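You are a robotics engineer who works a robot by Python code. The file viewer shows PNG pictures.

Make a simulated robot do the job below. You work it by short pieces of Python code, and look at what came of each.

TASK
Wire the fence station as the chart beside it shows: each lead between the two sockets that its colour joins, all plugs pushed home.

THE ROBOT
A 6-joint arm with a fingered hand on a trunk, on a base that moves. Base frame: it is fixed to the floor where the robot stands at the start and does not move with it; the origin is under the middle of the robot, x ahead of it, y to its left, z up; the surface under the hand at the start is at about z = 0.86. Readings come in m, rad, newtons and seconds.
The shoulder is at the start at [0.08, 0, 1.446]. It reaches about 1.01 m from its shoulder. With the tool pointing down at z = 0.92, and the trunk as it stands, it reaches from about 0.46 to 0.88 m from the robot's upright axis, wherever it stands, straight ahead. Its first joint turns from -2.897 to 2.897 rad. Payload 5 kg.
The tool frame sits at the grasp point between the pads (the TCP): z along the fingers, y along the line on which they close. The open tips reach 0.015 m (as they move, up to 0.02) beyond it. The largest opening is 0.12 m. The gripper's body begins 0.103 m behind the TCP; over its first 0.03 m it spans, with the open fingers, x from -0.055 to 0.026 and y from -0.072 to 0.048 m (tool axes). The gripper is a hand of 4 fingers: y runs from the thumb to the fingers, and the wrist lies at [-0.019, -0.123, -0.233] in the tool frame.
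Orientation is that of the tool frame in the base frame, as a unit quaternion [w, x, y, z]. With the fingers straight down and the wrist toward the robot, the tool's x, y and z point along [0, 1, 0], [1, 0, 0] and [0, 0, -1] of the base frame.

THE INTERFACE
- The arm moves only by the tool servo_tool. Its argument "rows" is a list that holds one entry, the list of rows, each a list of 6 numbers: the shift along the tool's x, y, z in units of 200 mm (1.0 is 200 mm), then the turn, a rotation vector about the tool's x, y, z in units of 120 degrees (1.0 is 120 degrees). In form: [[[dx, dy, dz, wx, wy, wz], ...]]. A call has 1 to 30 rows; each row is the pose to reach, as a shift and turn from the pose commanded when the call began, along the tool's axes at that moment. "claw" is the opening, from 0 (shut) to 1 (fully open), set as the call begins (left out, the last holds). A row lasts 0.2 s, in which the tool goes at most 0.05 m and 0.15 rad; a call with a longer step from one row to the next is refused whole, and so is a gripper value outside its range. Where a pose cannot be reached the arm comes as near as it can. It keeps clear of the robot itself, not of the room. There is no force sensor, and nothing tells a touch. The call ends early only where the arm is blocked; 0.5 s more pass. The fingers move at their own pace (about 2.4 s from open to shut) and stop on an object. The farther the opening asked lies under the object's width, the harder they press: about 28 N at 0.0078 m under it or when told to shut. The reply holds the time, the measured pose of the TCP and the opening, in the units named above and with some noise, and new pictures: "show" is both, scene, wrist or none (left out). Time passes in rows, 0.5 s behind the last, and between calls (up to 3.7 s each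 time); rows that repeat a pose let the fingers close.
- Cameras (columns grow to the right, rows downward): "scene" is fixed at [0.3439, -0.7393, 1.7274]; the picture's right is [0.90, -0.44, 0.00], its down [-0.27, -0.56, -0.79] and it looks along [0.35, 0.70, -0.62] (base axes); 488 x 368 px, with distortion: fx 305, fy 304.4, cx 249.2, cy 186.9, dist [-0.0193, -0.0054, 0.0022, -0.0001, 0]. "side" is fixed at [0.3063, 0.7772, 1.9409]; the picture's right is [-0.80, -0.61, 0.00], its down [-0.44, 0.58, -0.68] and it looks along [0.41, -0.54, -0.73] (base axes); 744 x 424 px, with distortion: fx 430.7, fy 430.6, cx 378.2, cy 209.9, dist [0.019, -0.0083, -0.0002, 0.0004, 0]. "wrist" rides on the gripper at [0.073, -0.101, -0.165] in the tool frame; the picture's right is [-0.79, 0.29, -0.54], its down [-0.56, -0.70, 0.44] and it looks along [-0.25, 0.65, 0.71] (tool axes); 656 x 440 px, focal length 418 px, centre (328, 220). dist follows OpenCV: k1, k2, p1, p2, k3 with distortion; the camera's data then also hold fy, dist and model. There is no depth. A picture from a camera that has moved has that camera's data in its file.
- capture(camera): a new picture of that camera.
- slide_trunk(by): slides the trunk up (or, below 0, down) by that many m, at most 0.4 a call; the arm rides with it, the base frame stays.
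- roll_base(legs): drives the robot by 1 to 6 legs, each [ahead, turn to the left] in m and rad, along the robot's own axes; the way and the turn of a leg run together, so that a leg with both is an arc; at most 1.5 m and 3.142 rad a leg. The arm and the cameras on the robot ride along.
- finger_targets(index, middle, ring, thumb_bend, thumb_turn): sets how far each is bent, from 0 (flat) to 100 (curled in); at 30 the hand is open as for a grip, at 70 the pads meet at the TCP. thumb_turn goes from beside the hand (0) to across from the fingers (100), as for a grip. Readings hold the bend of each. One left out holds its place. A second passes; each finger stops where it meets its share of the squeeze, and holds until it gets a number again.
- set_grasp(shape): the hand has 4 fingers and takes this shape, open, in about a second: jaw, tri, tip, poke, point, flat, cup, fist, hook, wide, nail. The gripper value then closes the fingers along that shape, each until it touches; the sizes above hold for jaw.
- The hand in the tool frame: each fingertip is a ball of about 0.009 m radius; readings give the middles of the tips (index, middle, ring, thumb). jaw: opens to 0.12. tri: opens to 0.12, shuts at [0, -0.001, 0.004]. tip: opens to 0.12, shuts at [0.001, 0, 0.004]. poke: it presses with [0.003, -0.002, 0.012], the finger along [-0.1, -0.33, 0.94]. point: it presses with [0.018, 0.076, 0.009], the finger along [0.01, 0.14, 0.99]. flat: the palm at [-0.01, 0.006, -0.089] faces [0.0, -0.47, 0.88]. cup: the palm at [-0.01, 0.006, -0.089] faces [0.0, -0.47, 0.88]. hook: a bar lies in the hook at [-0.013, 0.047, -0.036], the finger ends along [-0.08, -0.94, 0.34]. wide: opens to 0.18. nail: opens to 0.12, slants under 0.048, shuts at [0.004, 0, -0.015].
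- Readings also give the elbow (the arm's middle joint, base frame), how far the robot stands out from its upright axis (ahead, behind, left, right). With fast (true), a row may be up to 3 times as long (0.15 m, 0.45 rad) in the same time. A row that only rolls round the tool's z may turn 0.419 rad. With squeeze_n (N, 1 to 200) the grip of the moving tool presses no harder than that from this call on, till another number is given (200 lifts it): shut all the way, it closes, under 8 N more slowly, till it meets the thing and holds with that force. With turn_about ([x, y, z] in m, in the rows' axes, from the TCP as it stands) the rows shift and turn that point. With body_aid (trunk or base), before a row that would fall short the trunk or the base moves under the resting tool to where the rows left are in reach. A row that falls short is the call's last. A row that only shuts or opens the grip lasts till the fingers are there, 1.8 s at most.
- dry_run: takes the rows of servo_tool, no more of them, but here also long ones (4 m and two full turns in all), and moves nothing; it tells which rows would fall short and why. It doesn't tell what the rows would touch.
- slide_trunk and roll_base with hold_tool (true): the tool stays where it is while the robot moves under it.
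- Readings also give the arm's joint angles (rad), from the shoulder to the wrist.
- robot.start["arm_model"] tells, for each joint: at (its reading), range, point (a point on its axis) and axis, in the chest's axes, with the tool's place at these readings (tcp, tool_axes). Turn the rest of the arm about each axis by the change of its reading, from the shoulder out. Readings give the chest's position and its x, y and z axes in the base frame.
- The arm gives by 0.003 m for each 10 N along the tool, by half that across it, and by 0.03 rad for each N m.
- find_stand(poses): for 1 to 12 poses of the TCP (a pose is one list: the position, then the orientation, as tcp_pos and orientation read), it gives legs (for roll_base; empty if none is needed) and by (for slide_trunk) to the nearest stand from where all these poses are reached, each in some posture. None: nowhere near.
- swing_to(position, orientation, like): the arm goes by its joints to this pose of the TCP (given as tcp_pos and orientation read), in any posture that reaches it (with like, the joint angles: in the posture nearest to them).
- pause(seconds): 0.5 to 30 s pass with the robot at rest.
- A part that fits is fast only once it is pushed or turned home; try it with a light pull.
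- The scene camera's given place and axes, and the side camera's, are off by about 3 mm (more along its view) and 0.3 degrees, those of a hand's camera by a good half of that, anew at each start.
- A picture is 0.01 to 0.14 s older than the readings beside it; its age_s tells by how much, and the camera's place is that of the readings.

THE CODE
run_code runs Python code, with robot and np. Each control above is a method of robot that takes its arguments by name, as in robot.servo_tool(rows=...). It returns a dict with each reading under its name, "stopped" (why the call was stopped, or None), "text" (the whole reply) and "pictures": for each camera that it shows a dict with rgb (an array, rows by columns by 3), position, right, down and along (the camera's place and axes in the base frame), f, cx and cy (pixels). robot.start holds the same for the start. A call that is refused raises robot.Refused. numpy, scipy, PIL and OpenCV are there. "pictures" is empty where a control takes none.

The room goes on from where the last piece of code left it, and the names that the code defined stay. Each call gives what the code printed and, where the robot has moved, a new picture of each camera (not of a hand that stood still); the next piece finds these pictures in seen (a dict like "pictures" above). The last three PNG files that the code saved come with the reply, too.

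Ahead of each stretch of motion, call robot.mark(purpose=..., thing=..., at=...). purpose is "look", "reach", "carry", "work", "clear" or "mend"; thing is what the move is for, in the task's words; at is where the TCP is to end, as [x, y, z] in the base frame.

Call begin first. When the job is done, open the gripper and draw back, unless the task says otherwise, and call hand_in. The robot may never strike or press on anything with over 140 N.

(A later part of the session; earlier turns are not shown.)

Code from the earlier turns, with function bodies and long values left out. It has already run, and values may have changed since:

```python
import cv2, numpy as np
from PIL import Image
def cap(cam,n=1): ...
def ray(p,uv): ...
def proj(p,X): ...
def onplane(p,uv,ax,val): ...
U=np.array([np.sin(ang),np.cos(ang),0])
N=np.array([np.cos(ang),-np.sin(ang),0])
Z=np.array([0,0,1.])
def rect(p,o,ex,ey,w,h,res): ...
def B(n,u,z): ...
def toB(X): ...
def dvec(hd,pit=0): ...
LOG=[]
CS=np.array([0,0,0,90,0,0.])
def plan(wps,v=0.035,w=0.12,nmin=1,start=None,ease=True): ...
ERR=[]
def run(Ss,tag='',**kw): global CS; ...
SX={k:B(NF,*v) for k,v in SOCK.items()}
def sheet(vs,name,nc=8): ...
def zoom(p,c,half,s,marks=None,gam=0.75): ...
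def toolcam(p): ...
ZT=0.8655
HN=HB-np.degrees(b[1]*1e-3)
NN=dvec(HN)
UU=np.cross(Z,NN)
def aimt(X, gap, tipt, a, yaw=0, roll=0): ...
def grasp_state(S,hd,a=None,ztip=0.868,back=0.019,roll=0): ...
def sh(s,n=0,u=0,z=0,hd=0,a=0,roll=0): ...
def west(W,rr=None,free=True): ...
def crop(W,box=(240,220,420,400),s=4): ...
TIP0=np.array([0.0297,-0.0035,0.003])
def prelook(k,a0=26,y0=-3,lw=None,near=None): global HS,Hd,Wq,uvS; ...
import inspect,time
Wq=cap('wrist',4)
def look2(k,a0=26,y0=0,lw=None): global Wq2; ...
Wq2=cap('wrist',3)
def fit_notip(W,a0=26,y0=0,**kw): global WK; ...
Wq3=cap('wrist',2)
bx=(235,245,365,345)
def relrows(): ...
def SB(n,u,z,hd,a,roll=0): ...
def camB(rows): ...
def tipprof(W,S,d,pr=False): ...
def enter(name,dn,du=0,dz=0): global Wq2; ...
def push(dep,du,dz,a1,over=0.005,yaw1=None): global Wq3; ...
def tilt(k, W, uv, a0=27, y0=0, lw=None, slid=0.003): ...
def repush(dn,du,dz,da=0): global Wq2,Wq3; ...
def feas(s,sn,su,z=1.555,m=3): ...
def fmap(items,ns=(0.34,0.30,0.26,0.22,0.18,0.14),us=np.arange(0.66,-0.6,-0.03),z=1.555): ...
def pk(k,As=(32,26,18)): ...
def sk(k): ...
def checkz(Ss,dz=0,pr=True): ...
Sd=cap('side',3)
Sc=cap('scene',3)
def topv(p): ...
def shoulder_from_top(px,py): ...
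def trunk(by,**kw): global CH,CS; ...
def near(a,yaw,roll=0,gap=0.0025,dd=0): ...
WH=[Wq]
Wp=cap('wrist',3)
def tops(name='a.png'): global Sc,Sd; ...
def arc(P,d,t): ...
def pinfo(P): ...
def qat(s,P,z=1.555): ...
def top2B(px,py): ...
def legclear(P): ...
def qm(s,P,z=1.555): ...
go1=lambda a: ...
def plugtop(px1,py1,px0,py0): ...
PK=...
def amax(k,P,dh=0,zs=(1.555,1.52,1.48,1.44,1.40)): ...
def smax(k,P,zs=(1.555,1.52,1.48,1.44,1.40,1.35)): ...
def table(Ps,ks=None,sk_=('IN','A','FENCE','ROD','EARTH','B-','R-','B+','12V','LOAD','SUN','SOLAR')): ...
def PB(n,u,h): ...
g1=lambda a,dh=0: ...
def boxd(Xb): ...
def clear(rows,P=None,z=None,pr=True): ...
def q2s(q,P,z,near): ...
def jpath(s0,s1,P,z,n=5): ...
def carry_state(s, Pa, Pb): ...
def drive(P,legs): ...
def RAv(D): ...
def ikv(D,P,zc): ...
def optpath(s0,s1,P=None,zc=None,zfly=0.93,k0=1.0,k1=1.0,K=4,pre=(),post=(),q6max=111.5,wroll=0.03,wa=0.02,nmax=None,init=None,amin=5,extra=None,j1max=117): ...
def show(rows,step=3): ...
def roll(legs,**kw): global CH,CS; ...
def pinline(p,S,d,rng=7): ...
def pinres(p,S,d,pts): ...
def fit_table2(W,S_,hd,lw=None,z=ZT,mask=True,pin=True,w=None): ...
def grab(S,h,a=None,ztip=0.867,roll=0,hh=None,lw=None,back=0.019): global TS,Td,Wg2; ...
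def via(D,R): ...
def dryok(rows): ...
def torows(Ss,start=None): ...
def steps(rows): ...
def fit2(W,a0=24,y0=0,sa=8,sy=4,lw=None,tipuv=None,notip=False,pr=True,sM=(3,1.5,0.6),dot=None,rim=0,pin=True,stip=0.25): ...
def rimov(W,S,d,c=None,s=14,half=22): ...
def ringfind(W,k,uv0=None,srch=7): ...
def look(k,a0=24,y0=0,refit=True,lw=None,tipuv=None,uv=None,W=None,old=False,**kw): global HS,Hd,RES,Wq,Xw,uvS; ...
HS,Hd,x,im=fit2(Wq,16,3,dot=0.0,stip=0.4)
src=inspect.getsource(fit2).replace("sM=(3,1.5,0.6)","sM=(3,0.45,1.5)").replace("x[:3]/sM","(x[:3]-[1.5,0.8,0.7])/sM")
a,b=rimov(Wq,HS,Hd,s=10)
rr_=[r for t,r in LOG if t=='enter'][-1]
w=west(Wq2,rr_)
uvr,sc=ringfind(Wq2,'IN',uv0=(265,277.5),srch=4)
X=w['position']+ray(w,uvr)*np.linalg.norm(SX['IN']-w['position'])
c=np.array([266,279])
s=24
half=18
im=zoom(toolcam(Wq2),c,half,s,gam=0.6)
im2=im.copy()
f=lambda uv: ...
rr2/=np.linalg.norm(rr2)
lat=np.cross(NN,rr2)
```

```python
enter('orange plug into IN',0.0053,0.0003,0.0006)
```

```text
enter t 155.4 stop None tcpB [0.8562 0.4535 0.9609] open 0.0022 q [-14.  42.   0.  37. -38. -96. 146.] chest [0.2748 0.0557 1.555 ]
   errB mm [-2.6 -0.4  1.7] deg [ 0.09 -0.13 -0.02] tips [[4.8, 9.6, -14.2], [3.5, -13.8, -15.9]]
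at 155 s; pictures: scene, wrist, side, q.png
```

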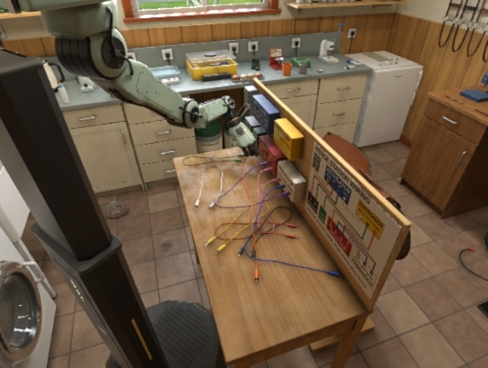

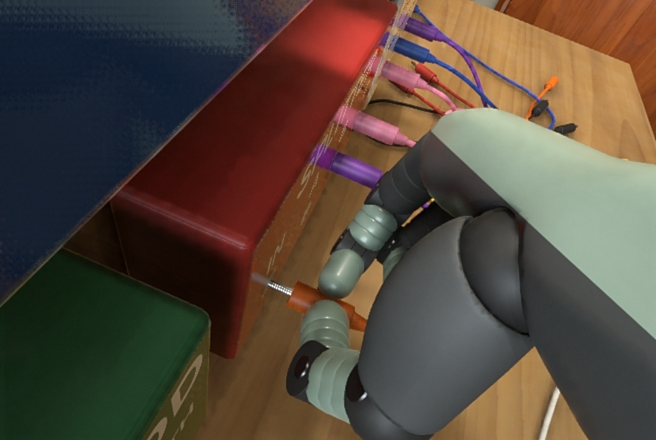

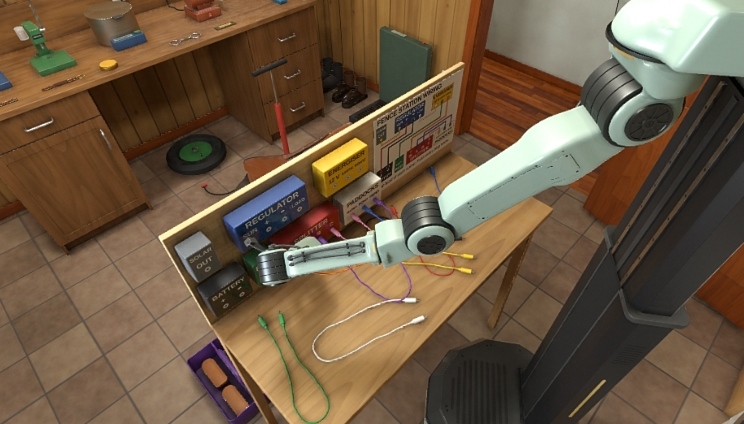

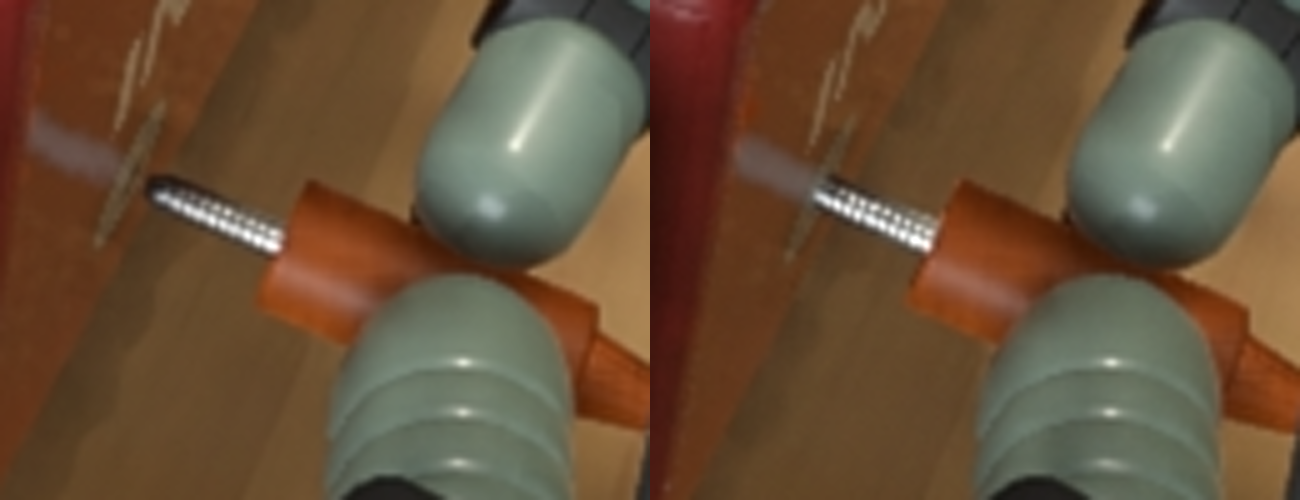

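```python
push(0.002,0.0010,0.0020,25,over=0.007)
```

```text
cam n max 0.872 at [0.872  0.5546 1.1416]
push t 156.9 stop None tcpB [0.8713 0.4562 0.9634] open 0.0026 q [-14.  43.   0.  32. -41. -92. 150.] chest [0.2731 0.0547 1.5535]
   errB mm [-6.9  1.3  2. ] deg [-0.21  0.11  0.1 ] tips [[4.8, 9.6, -14.2], [2.8, -14.3, -15.8]]
at 157 s; pictures: scene, wrist, side, q.png
```

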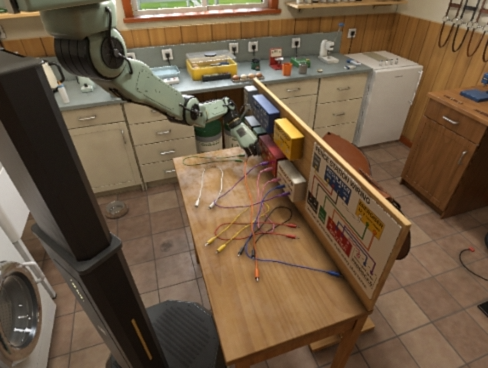

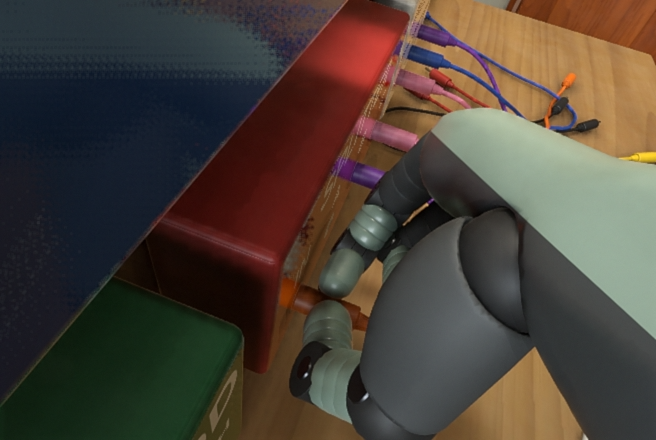

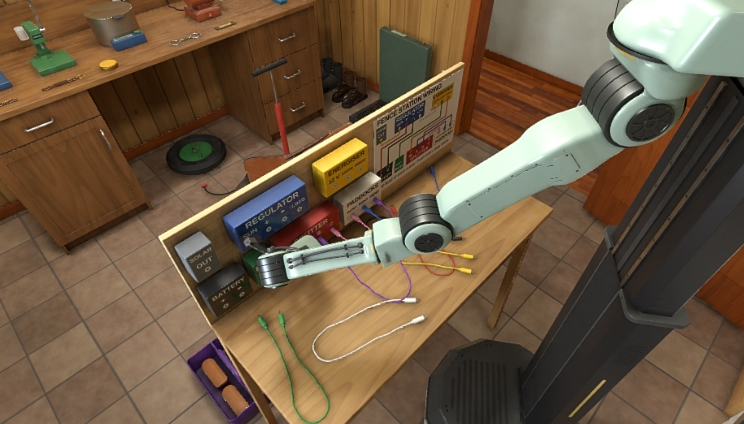

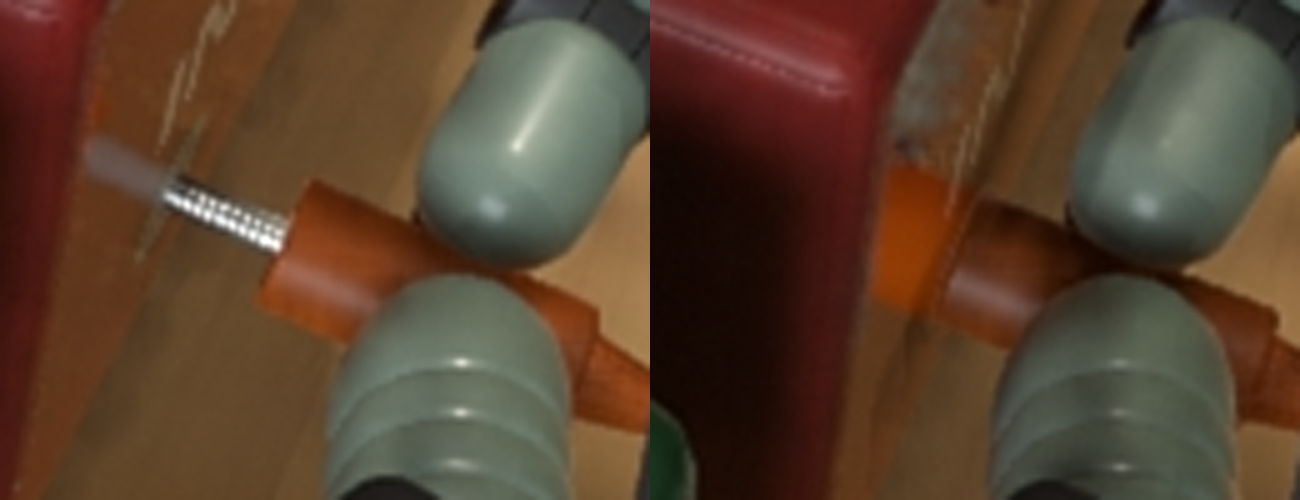

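```python
def finish(bias=0.0,top=True):
    global Wp
    e=toB(ERR[-1][:3]);neutral=e[0]-bias
    s=CS.copy()
    r=run([sh(s,n=neutral*0.6),sh(s,n=neutral),sh(s,n=neutral-0.0022),sh(s,n=neutral-0.0045)],'pull',claw=0.0,squeeze_n=4)
    cap('wrist');Wp=cap('wrist',3)
    sheet([crop(Wq3,bx,5),crop(Wp,bx,5)],'q.png')
    if top: tops()
finish(-0.002)
```

```text
pull t 158.2 stop None tcpB [0.8689 0.4556 0.9639] open 0.0035 q [-14.  42.   0.  36. -41. -93. 149.] chest [0.2754 0.055  1.5542]
   errB mm [0.  0.8 2.5] deg [ 0.05 -0.09  0.04] tips [[4.8, 9.6, -14.2], [5.2, -13.7, -16.3]]
at 158 s; pictures: scene, wrist, side, q.png, a.png
```

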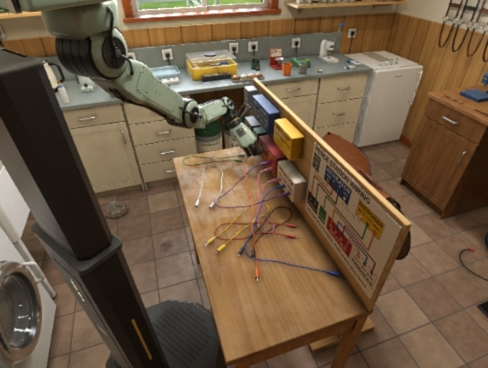

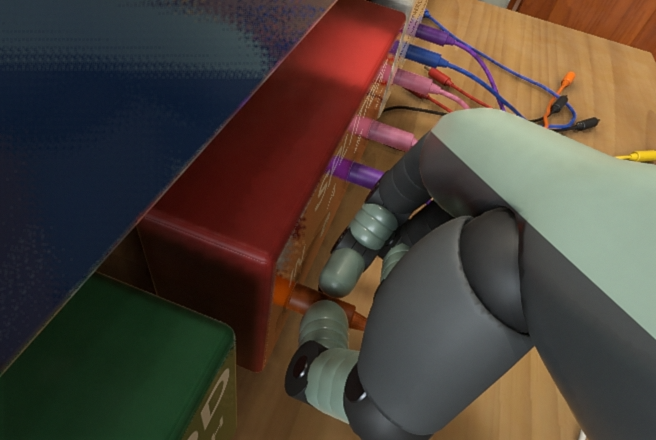

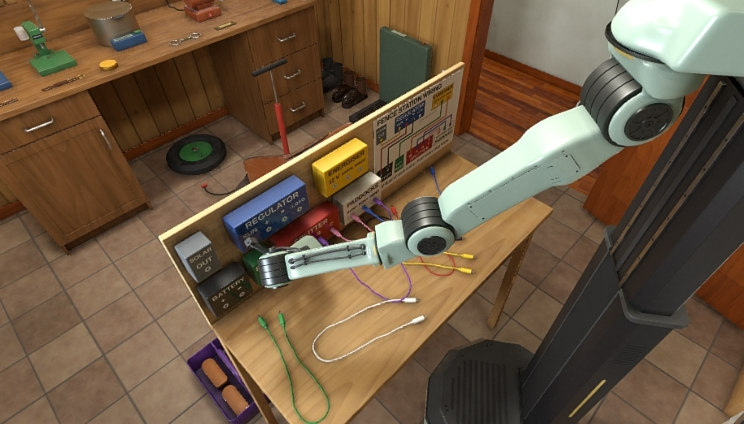

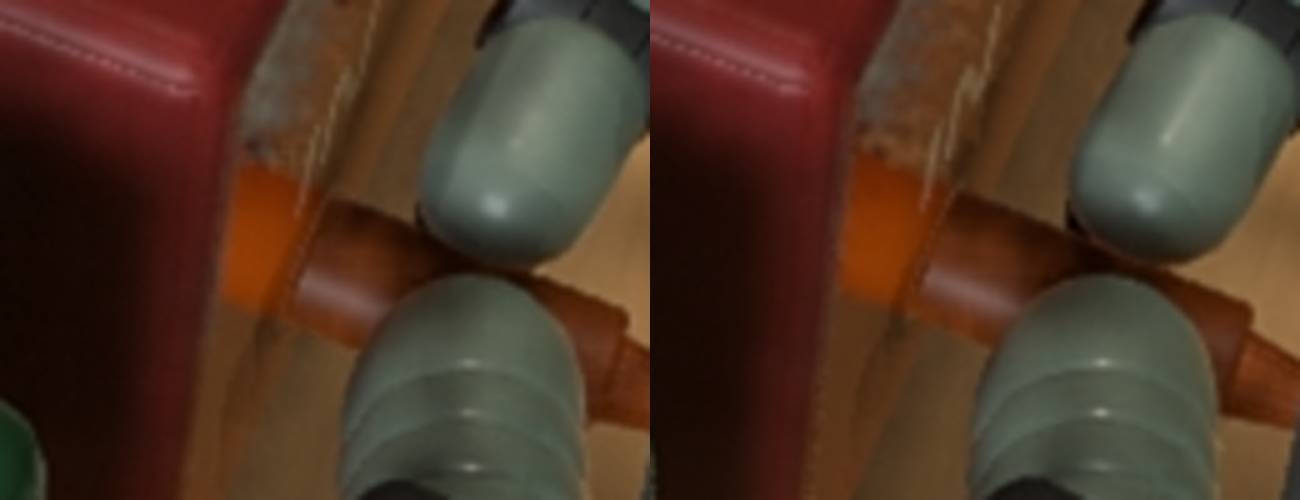

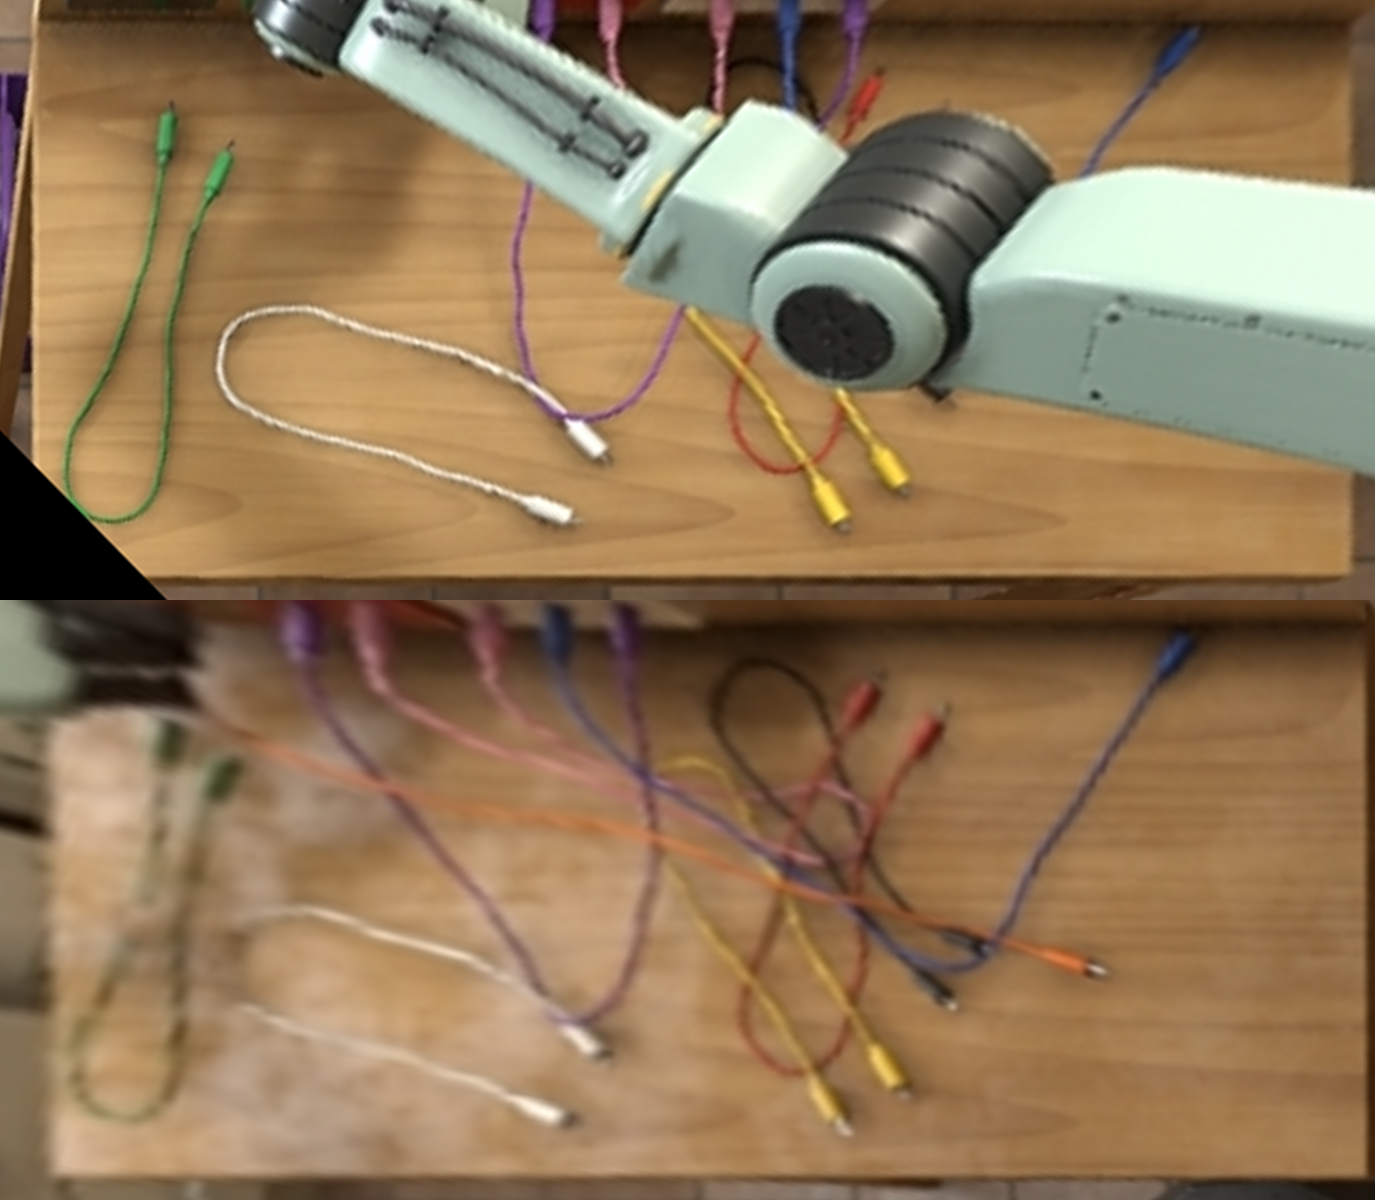

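```python
def topz(n,u,half=0.06,res=0.0002,cams=None):
    ims=[rect(p,B(n+half,u+half,ZT),-U,-N,2*half,2*half,res) for p in (cams or (Sd,Sc))]
    return np.hstack(ims)
Image.fromarray(np.vstack([topz(0.90,-0.19),topz(0.66,-0.08)])).save('a.png')
PK['bl2']=plugtop(1187,38,1163,72);print(toB(PK['bl2'][0]),PK['bl2'][1]-HN)
for a,h in[(32,-35),(34,-22),(32,-18)]:
    X=PK['bl2'][0]-0.019*dvec(PK['bl2'][1]);g=grasp_state(X+0.019*dvec(HN+h),HN+h,a=a,ztip=0.867);clear([g])
```

```text
[ 0.9183 -0.1987  0.8655] -35.03059398799332
rows 1 joint margin 10.9(row 0) hand 0 cam 0 wrist 76 | over table hand 21 cam 172 q [ 48.  33.   0.  29. -54. -63. 150.] [ 48.  33.   0.  29. -54. -63. 150.]
rows 1 joint margin 28.4(row 0) hand 17 cam 22 wrist 120 | over table hand 18 cam 171 q [ 50.  23.   0.  46. -53. -55. 136.] [ 50.  23.   0.  46. -53. -55. 136.]
rows 1 joint margin 31.3(row 0) hand 20 cam 24 wrist 126 | over table hand 21 cam 172 q [ 51.  21.   0.  49. -51. -53. 129.] [ 51.  21.   0.  49. -51. -53. 129.]
at 158 s; pictures: a.png
```

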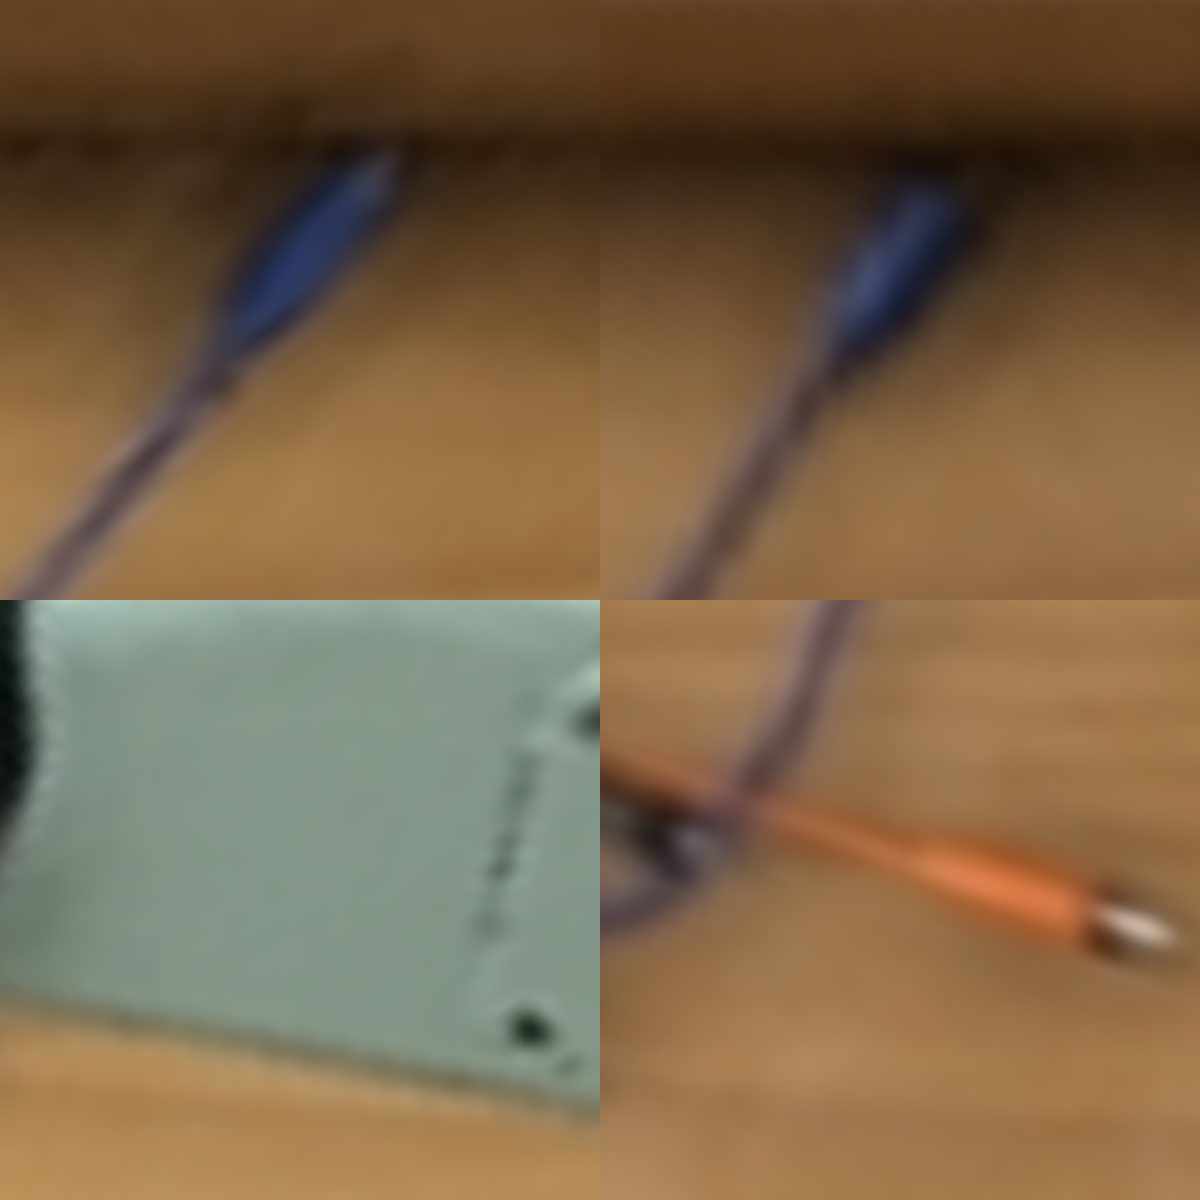

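```python
def gstate(S,h,hh,a,ztip=0.867,back=0.019,roll=0):
    X=S-back*dvec(h);return grasp_state(X+0.019*dvec(hh),hh,a=a,ztip=ztip,roll=roll)
pre=sh(gstate(*PK['bl2'],HN-20,34),z=0.018)
rr=relrows()
rows=plan([SB(0.80,0.45,1.03,HN,27),SB(0.79,0.2,1.035,HN-3,29),SB(0.82,-0.08,1.0,HN-14,32),sh(pre,n=-0.025,z=0.04),pre],start=rr[-1],v=0.045)
clear(rows)
if dryok(rows):
    robot.mark(purpose='clear',thing='orange plug in IN',at=rr[-1][:3].tolist())
    r=run(rr,'release',claw=0.16,squeeze_n=200)
    Wr=cap('wrist',1)
    robot.mark(purpose='reach',thing='second blue plug',at=pre[:3].tolist())
    r=run(rows,'fly',claw=0.18)
    cap('wrist');Wg=cap('wrist',3);S1,hd1,im=fit_table2(Wg,*PK['bl2'])
    sheet([crop(Wr,(225,240,355,350),5),im],'q.png')
```

```text
rows 19 joint margin 2.1(row 3) hand 19 cam 26 wrist 126 | over table hand 36 cam 189 q [ -16.   -2.    0.   53.  -50. -113.  111.] [ 51.  35.   0. 108. -42. -56. 145.]
release t 159.3 stop None tcpB [0.8486 0.4563 0.9717] open 0.0196 q [-15.  38.   0.  45. -41. -98. 147.] chest [0.2755 0.0551 1.5541]
   errB mm [-2.2  1.3  1.3] deg [ 0.03 -0.09  0.16] tips [[3.6, 19.0, -15.3], [3.9, -20.7, -15.6]]
fly t 163.8 stop None tcpB [ 0.9049 -0.1909  0.8698] open 0.0223 q [ 50.  19.   0.  56. -50. -56. 129.] chest [0.2757 0.0551 1.5541]
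   errB mm [-2.2  0.6 -0.8] deg [ 0.15 -0.01  0.14] tips [[4.1, 19.7, -15.5], [3.1, -21.1, -16.5]]
[(935, [0.8, -2.6, -47.2]), (915, [0.8, -2.7, -47.2])]
plug [ 0.9194 -0.2011  0.8655] hd rel -39.7
at 164 s; pictures: scene, wrist, side, q.png
```

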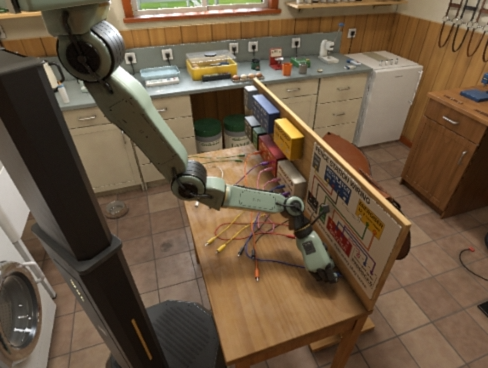

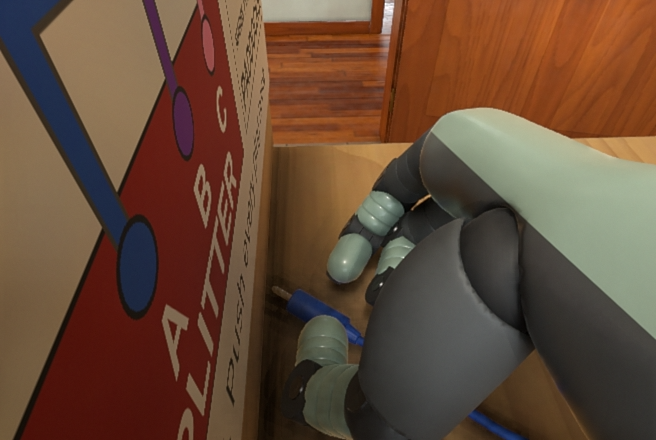

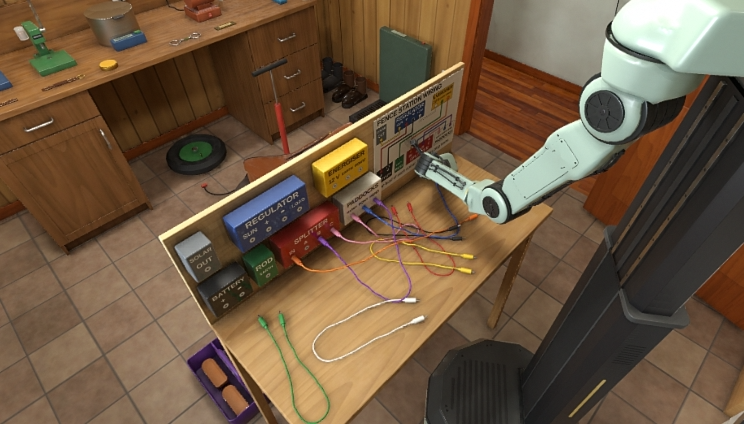

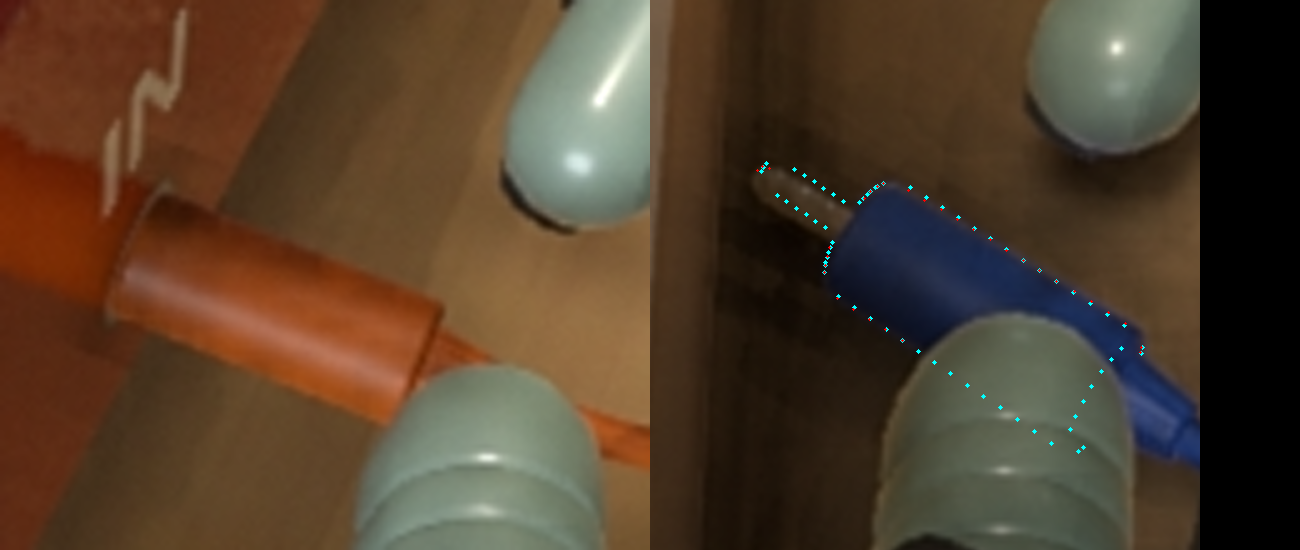

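```python
w=west(Wg);print('board foot',toB(onplane(w,(268,300),0.859)) if 1 else '')
grab(S1,hd1+1,a=34,hh=HN-24)
```

```text
Traceback (most recent call last):
  File "code133", line 1, in <module>
    w=west(Wg);print('board foot',toB(onplane(w,(268,300),0.859)) if 1 else '')
                                      ~~~~~~~^^^^^^^^^^^^^^^^^^^
TypeError: onplane() missing 1 required positional argument: 'val'
at 164 s; pictures: none, as the robot has not moved
```

```python
def ontab(w,uv,z=0.859):
    d=ray(w,np.array(uv,float));return w['position']+d*(z-w['position'][2])/d[2]
print('board foot',toB(ontab(w,(267,300))),toB(ontab(w,(274,150))))
grab(S1,hd1+1,a=34,hh=HN-24)
```

```text
board foot [ 0.9338 -0.2053  0.859 ] [ 0.9339 -0.3328  0.859 ]
rows 4 joint margin 25.1(row 3) hand 11 cam 15 wrist 111 | over table hand 18 cam 171 q [ 50.  21.   0.  43. -54. -56. 131.] [ 50.  25.   0.  52. -51. -56. 139.]
down t 165.2 stop None tcpB [ 0.9093 -0.1925  0.8572] open 0.0223 q [ 50.  23.   0.  46. -54. -56. 138.] chest [0.2736 0.0562 1.5543]
   errB mm [-0.7  1.9  4.6] deg [-0.36 -0.36  0.4 ] tips [[4.1, 19.7, -15.5], [3.1, -21.1, -16.5]]
close5 t 166.7 stop None tcpB [ 0.909  -0.193   0.8567] open 0.0077 q [ 50.  23.   0.  46. -54. -56. 138.] chest [0.2738 0.0562 1.5542]
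   errB mm [-1.   1.4  4.1] deg [-0.31 -0.26  0.28] tips [[5.3, 10.8, -14.5], [3.4, -15.7, -17.1]]
[75.0, 97.0, 98.0, 48.0, 100.0]
[(650, [1.8, 2.6, -38.4]), (647, [1.8, 2.6, -38.3])]
plug [ 0.9209 -0.1983  0.8655] hd rel -30.8
S [15.7905  0.395  -0.2032] M [  1.0304  -1.8164 -10.2655] [34.2831  7.0569] tcp z 0.8564431704100701 PP z 0.8708588242681138
at 167 s; pictures: scene, wrist, side, g.png
```

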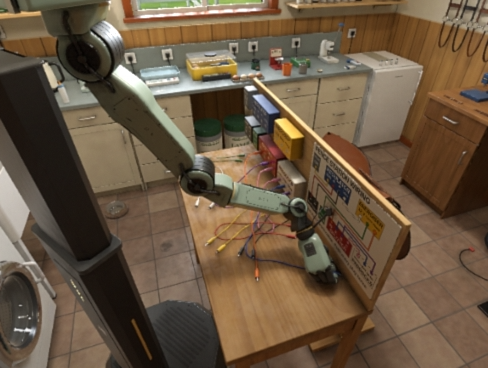

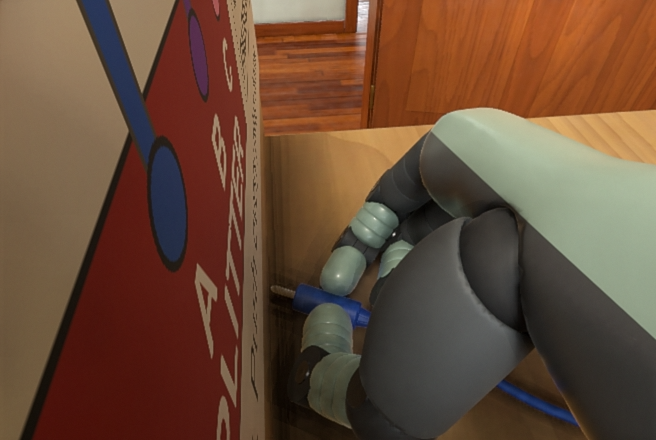

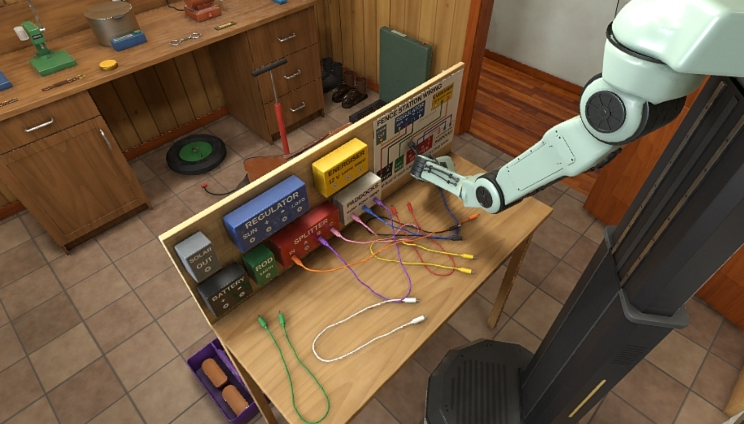

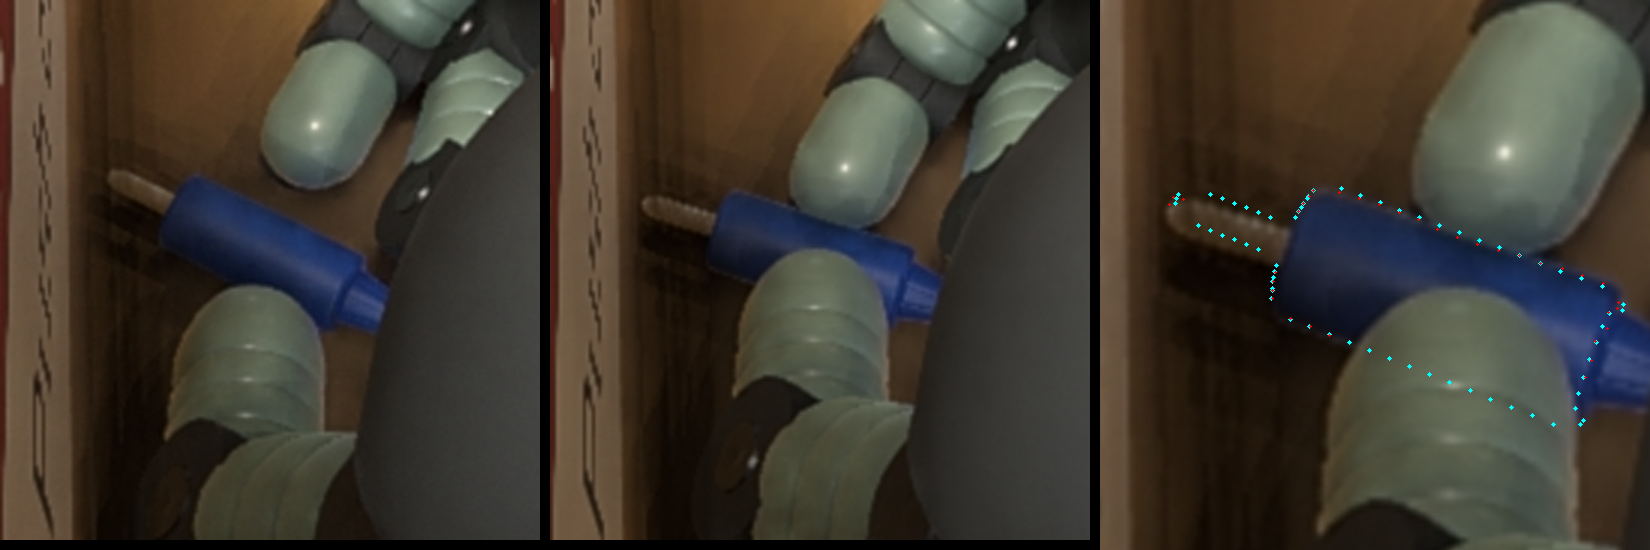

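```python
def boxd(Xb):
    d=[]
    for lo,hi in[((0.884,0.10,0.945),(1.0,0.715,1.04)),((0.884,0.155,1.105),(1.0,0.715,1.20)),((0.933,-0.345,0.8),(1.0,0.725,1.23))]:
        e=np.maximum(np.maximum(np.array(lo)-Xb,Xb-np.array(hi)),0);d.append(np.linalg.norm(e,axis=-1))
    return np.min(d,0)
s1=aimt(SX['A'],0.013,TIP0,25,0,4)
robot.mark(purpose='carry',thing='blue plug to A',at=s1[:3].tolist())
r=run([sh(CS,n=-0.001,z=0.002),sh(CS,n=-0.004,z=0.010),sh(CS,n=-0.012,u=0.005,z=0.022,hd=2)],'lift',claw=0.0,squeeze_n=23)
cap('wrist');W_=cap('wrist',2);S_,d_,x,im=fit2(W_,27,3);sheet([im,crop(WH[0],(240,240,350,350),5)],'q.png')
```

```text
lift t 167.9 stop None tcpB [ 0.8965 -0.1887  0.8747] open 0.0046 q [ 50.  18.   0.  58. -50. -59. 129.] chest [0.2766 0.056  1.5539]
   errB mm [-1.6  0.6  0.1] deg [0.09 0.19 0.  ] tips [[5.8, 9.6, -14.5], [2.4, -15.0, -17.5]]
hand: x [-0.3   1.11  1.91 25.45 -0.75] dot 0.089 tip [29.1 -2.3  4.1] dist 199.9 e 1.29 tipuv [267.3 288.5]
at 168 s; pictures: scene, wrist, side, q.png
```

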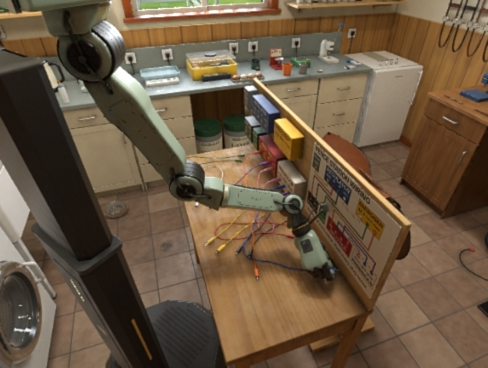

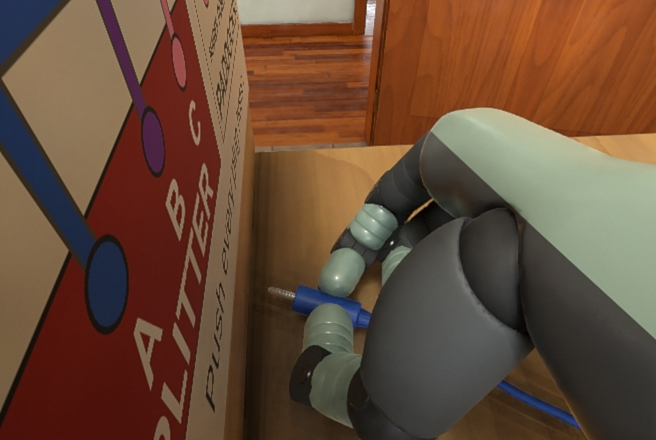

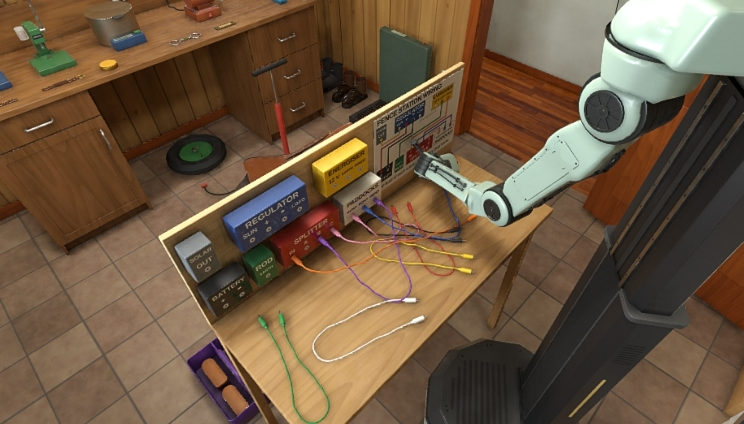

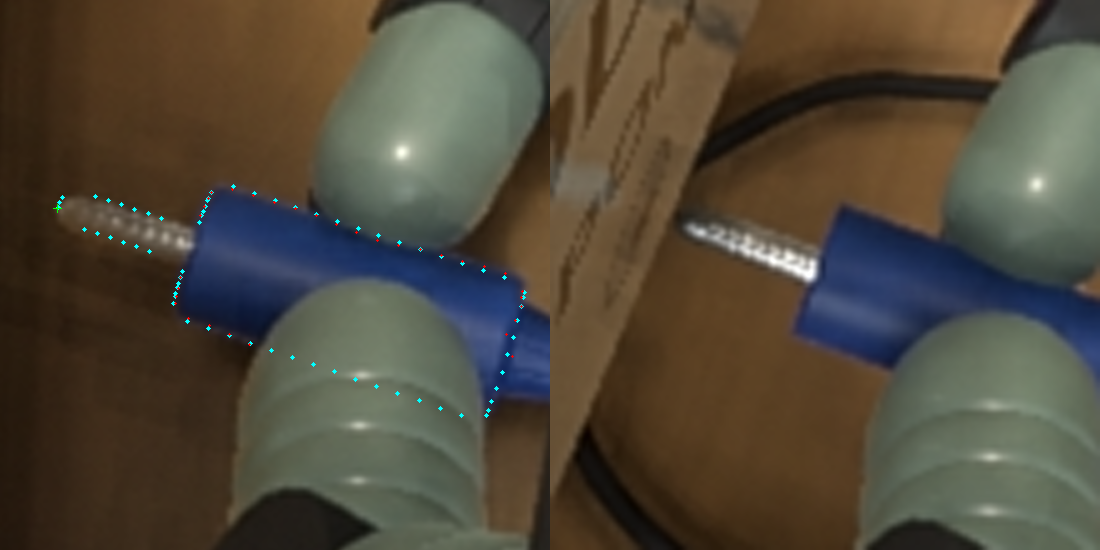

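```python
s1=aimt(SX['A'],0.013,np.array([0.031,-0.0023,0.003]),25,0,4)
rows=plan([SB(0.85,-0.15,0.96,HN-16,32),SB(0.80,0.0,1.03,HN-5,29,1),SB(0.80,0.25,1.03,HN,27,3),SB(0.805,0.405,1.02,HN,25,4),sh(s1,n=-0.016,z=0.010),s1],v=0.035)
clear(rows)
if dryok(rows):
    r=run(rows,'carry')
    look('A',23,-1)
    a,b=rimov(Wq,HS,Hd,s=10);sheet([a,b],'t.png')
```

```text
rows 23 joint margin 4.1(row 18) hand 30 cam 35 wrist 135 | over table hand 55 cam 208 q [ -13.   -3.    0.   60.  -48. -111.  105.] [ 50.  29.   0. 112. -39. -61. 144.]
carry t 173.4 stop None tcpB [0.8413 0.4089 0.9599] open 0.0036 q [-12.  28.   0.  61. -39. -99. 144.] chest [0.2739 0.0554 1.5535]
   errB mm [-2.7  0.6  1.4] deg [-0.07 -0.22 -0.05] tips [[5.8, 9.6, -14.5], [2.9, -15.1, -16.1]]
hand: x [ 0.97  1.48  4.73 13.69  0.22] dot -0.076 tip [31.2 -1.4  1.1] dist 197.3 e 1.24 tipuv [267.8 282.2]
ring [238.5 271.9] 57.8
sock in tool [43.7 -0.4  9.8] dist 203.0 vs map [-1.8 -0.5 -0.2] act-cmd [-3.2  1.3  0.6]
socket-tip [15.  -0.8 -2.6]
plug in world: left -1.0 up 11.3
at 173 s; pictures: scene, wrist, side, q.png, t.png
```

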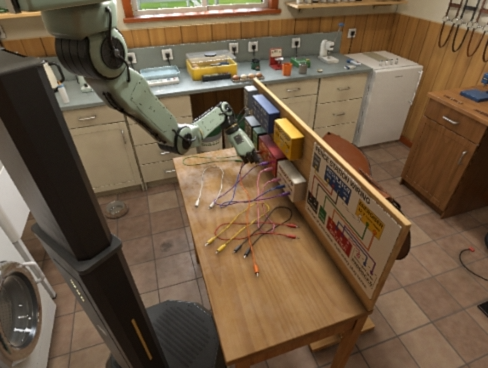

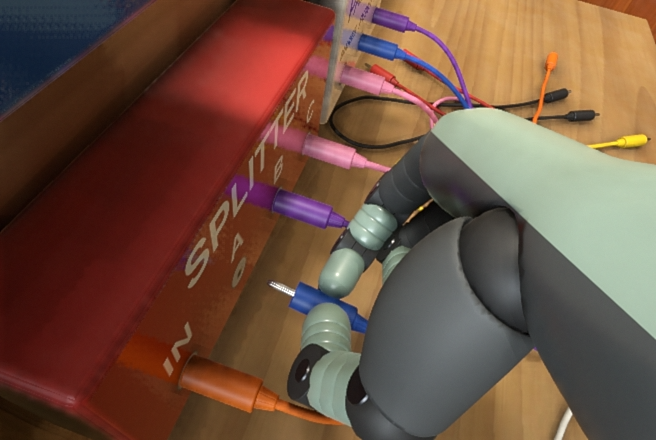

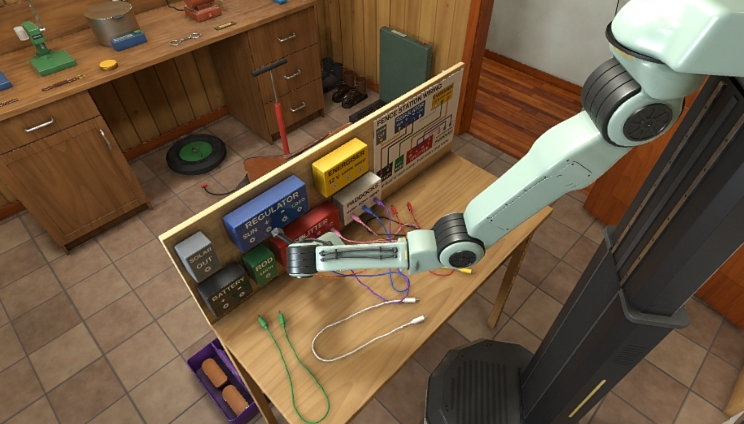

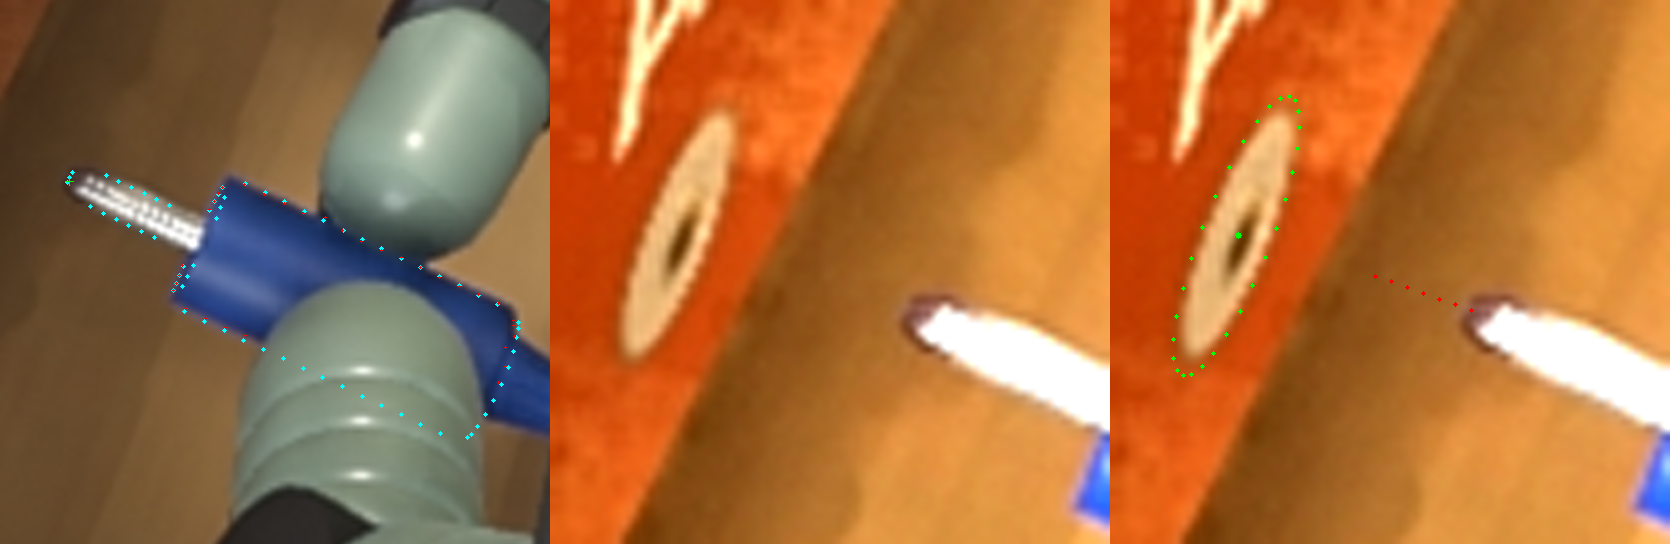

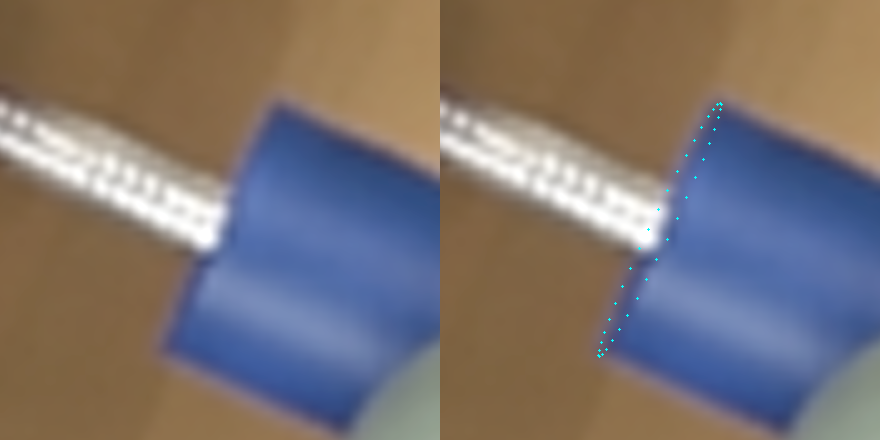

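```python
rr_=[r for t,r in LOG if t=='enter'][-1];w=west(Wq2,rr_);print('orange entry socket dist',np.linalg.norm(SX['IN']-w['position']),toB(w['tcp']))
fit2(Wq2,16,0,dot=-0.035,notip=True);fit2(WH[-2],16,0,dot=-0.035,stip=0.5)
for dt in(-0.06,-0.035,0.0): HS,Hd,x,im=fit2(Wq,16,0,dot=dt,stip=0.5)
def ballgap(W):
    p=toolcam(W);return crop(W,(305,265,375,335),7)
sheet([ballgap(WH[0]),ballgap(Wq2),ballgap(Wq)],'t.png')
```

```text
orange entry socket dist 0.19815338447790962 [0.8558 0.455  0.9602]
hand: x [ 2.27  1.11  3.69 15.82  0.37] dot -0.035 tip [32.5 -1.7  1.9] dist 197.6 e 1.32 tipuv None
hand: x [ 2.4   1.14  3.66 16.21 -0.39] dot -0.035 tip [32.6 -2.1  2.1] dist 197.6 e 1.33 tipuv [263.6 281.8]
hand: x [ 1.    1.26  4.33 14.41  0.72] dot -0.060 tip [31.3 -1.3  1.2] dist 197.4 e 1.18 tipuv [267.8 282.1]
hand: x [ 1.07  1.25  4.29 15.63  1.41] dot -0.035 tip [31.2 -1.   1.8] dist 198.1 e 1.17 tipuv [267.8 282. ]
hand: x [ 1.17  1.18  4.16 17.37  2.41] dot 0.001 tip [31.1 -0.5  2.6] dist 199.1 e 1.16 tipuv [267.8 281.9]
at 173 s; pictures: t.png
```

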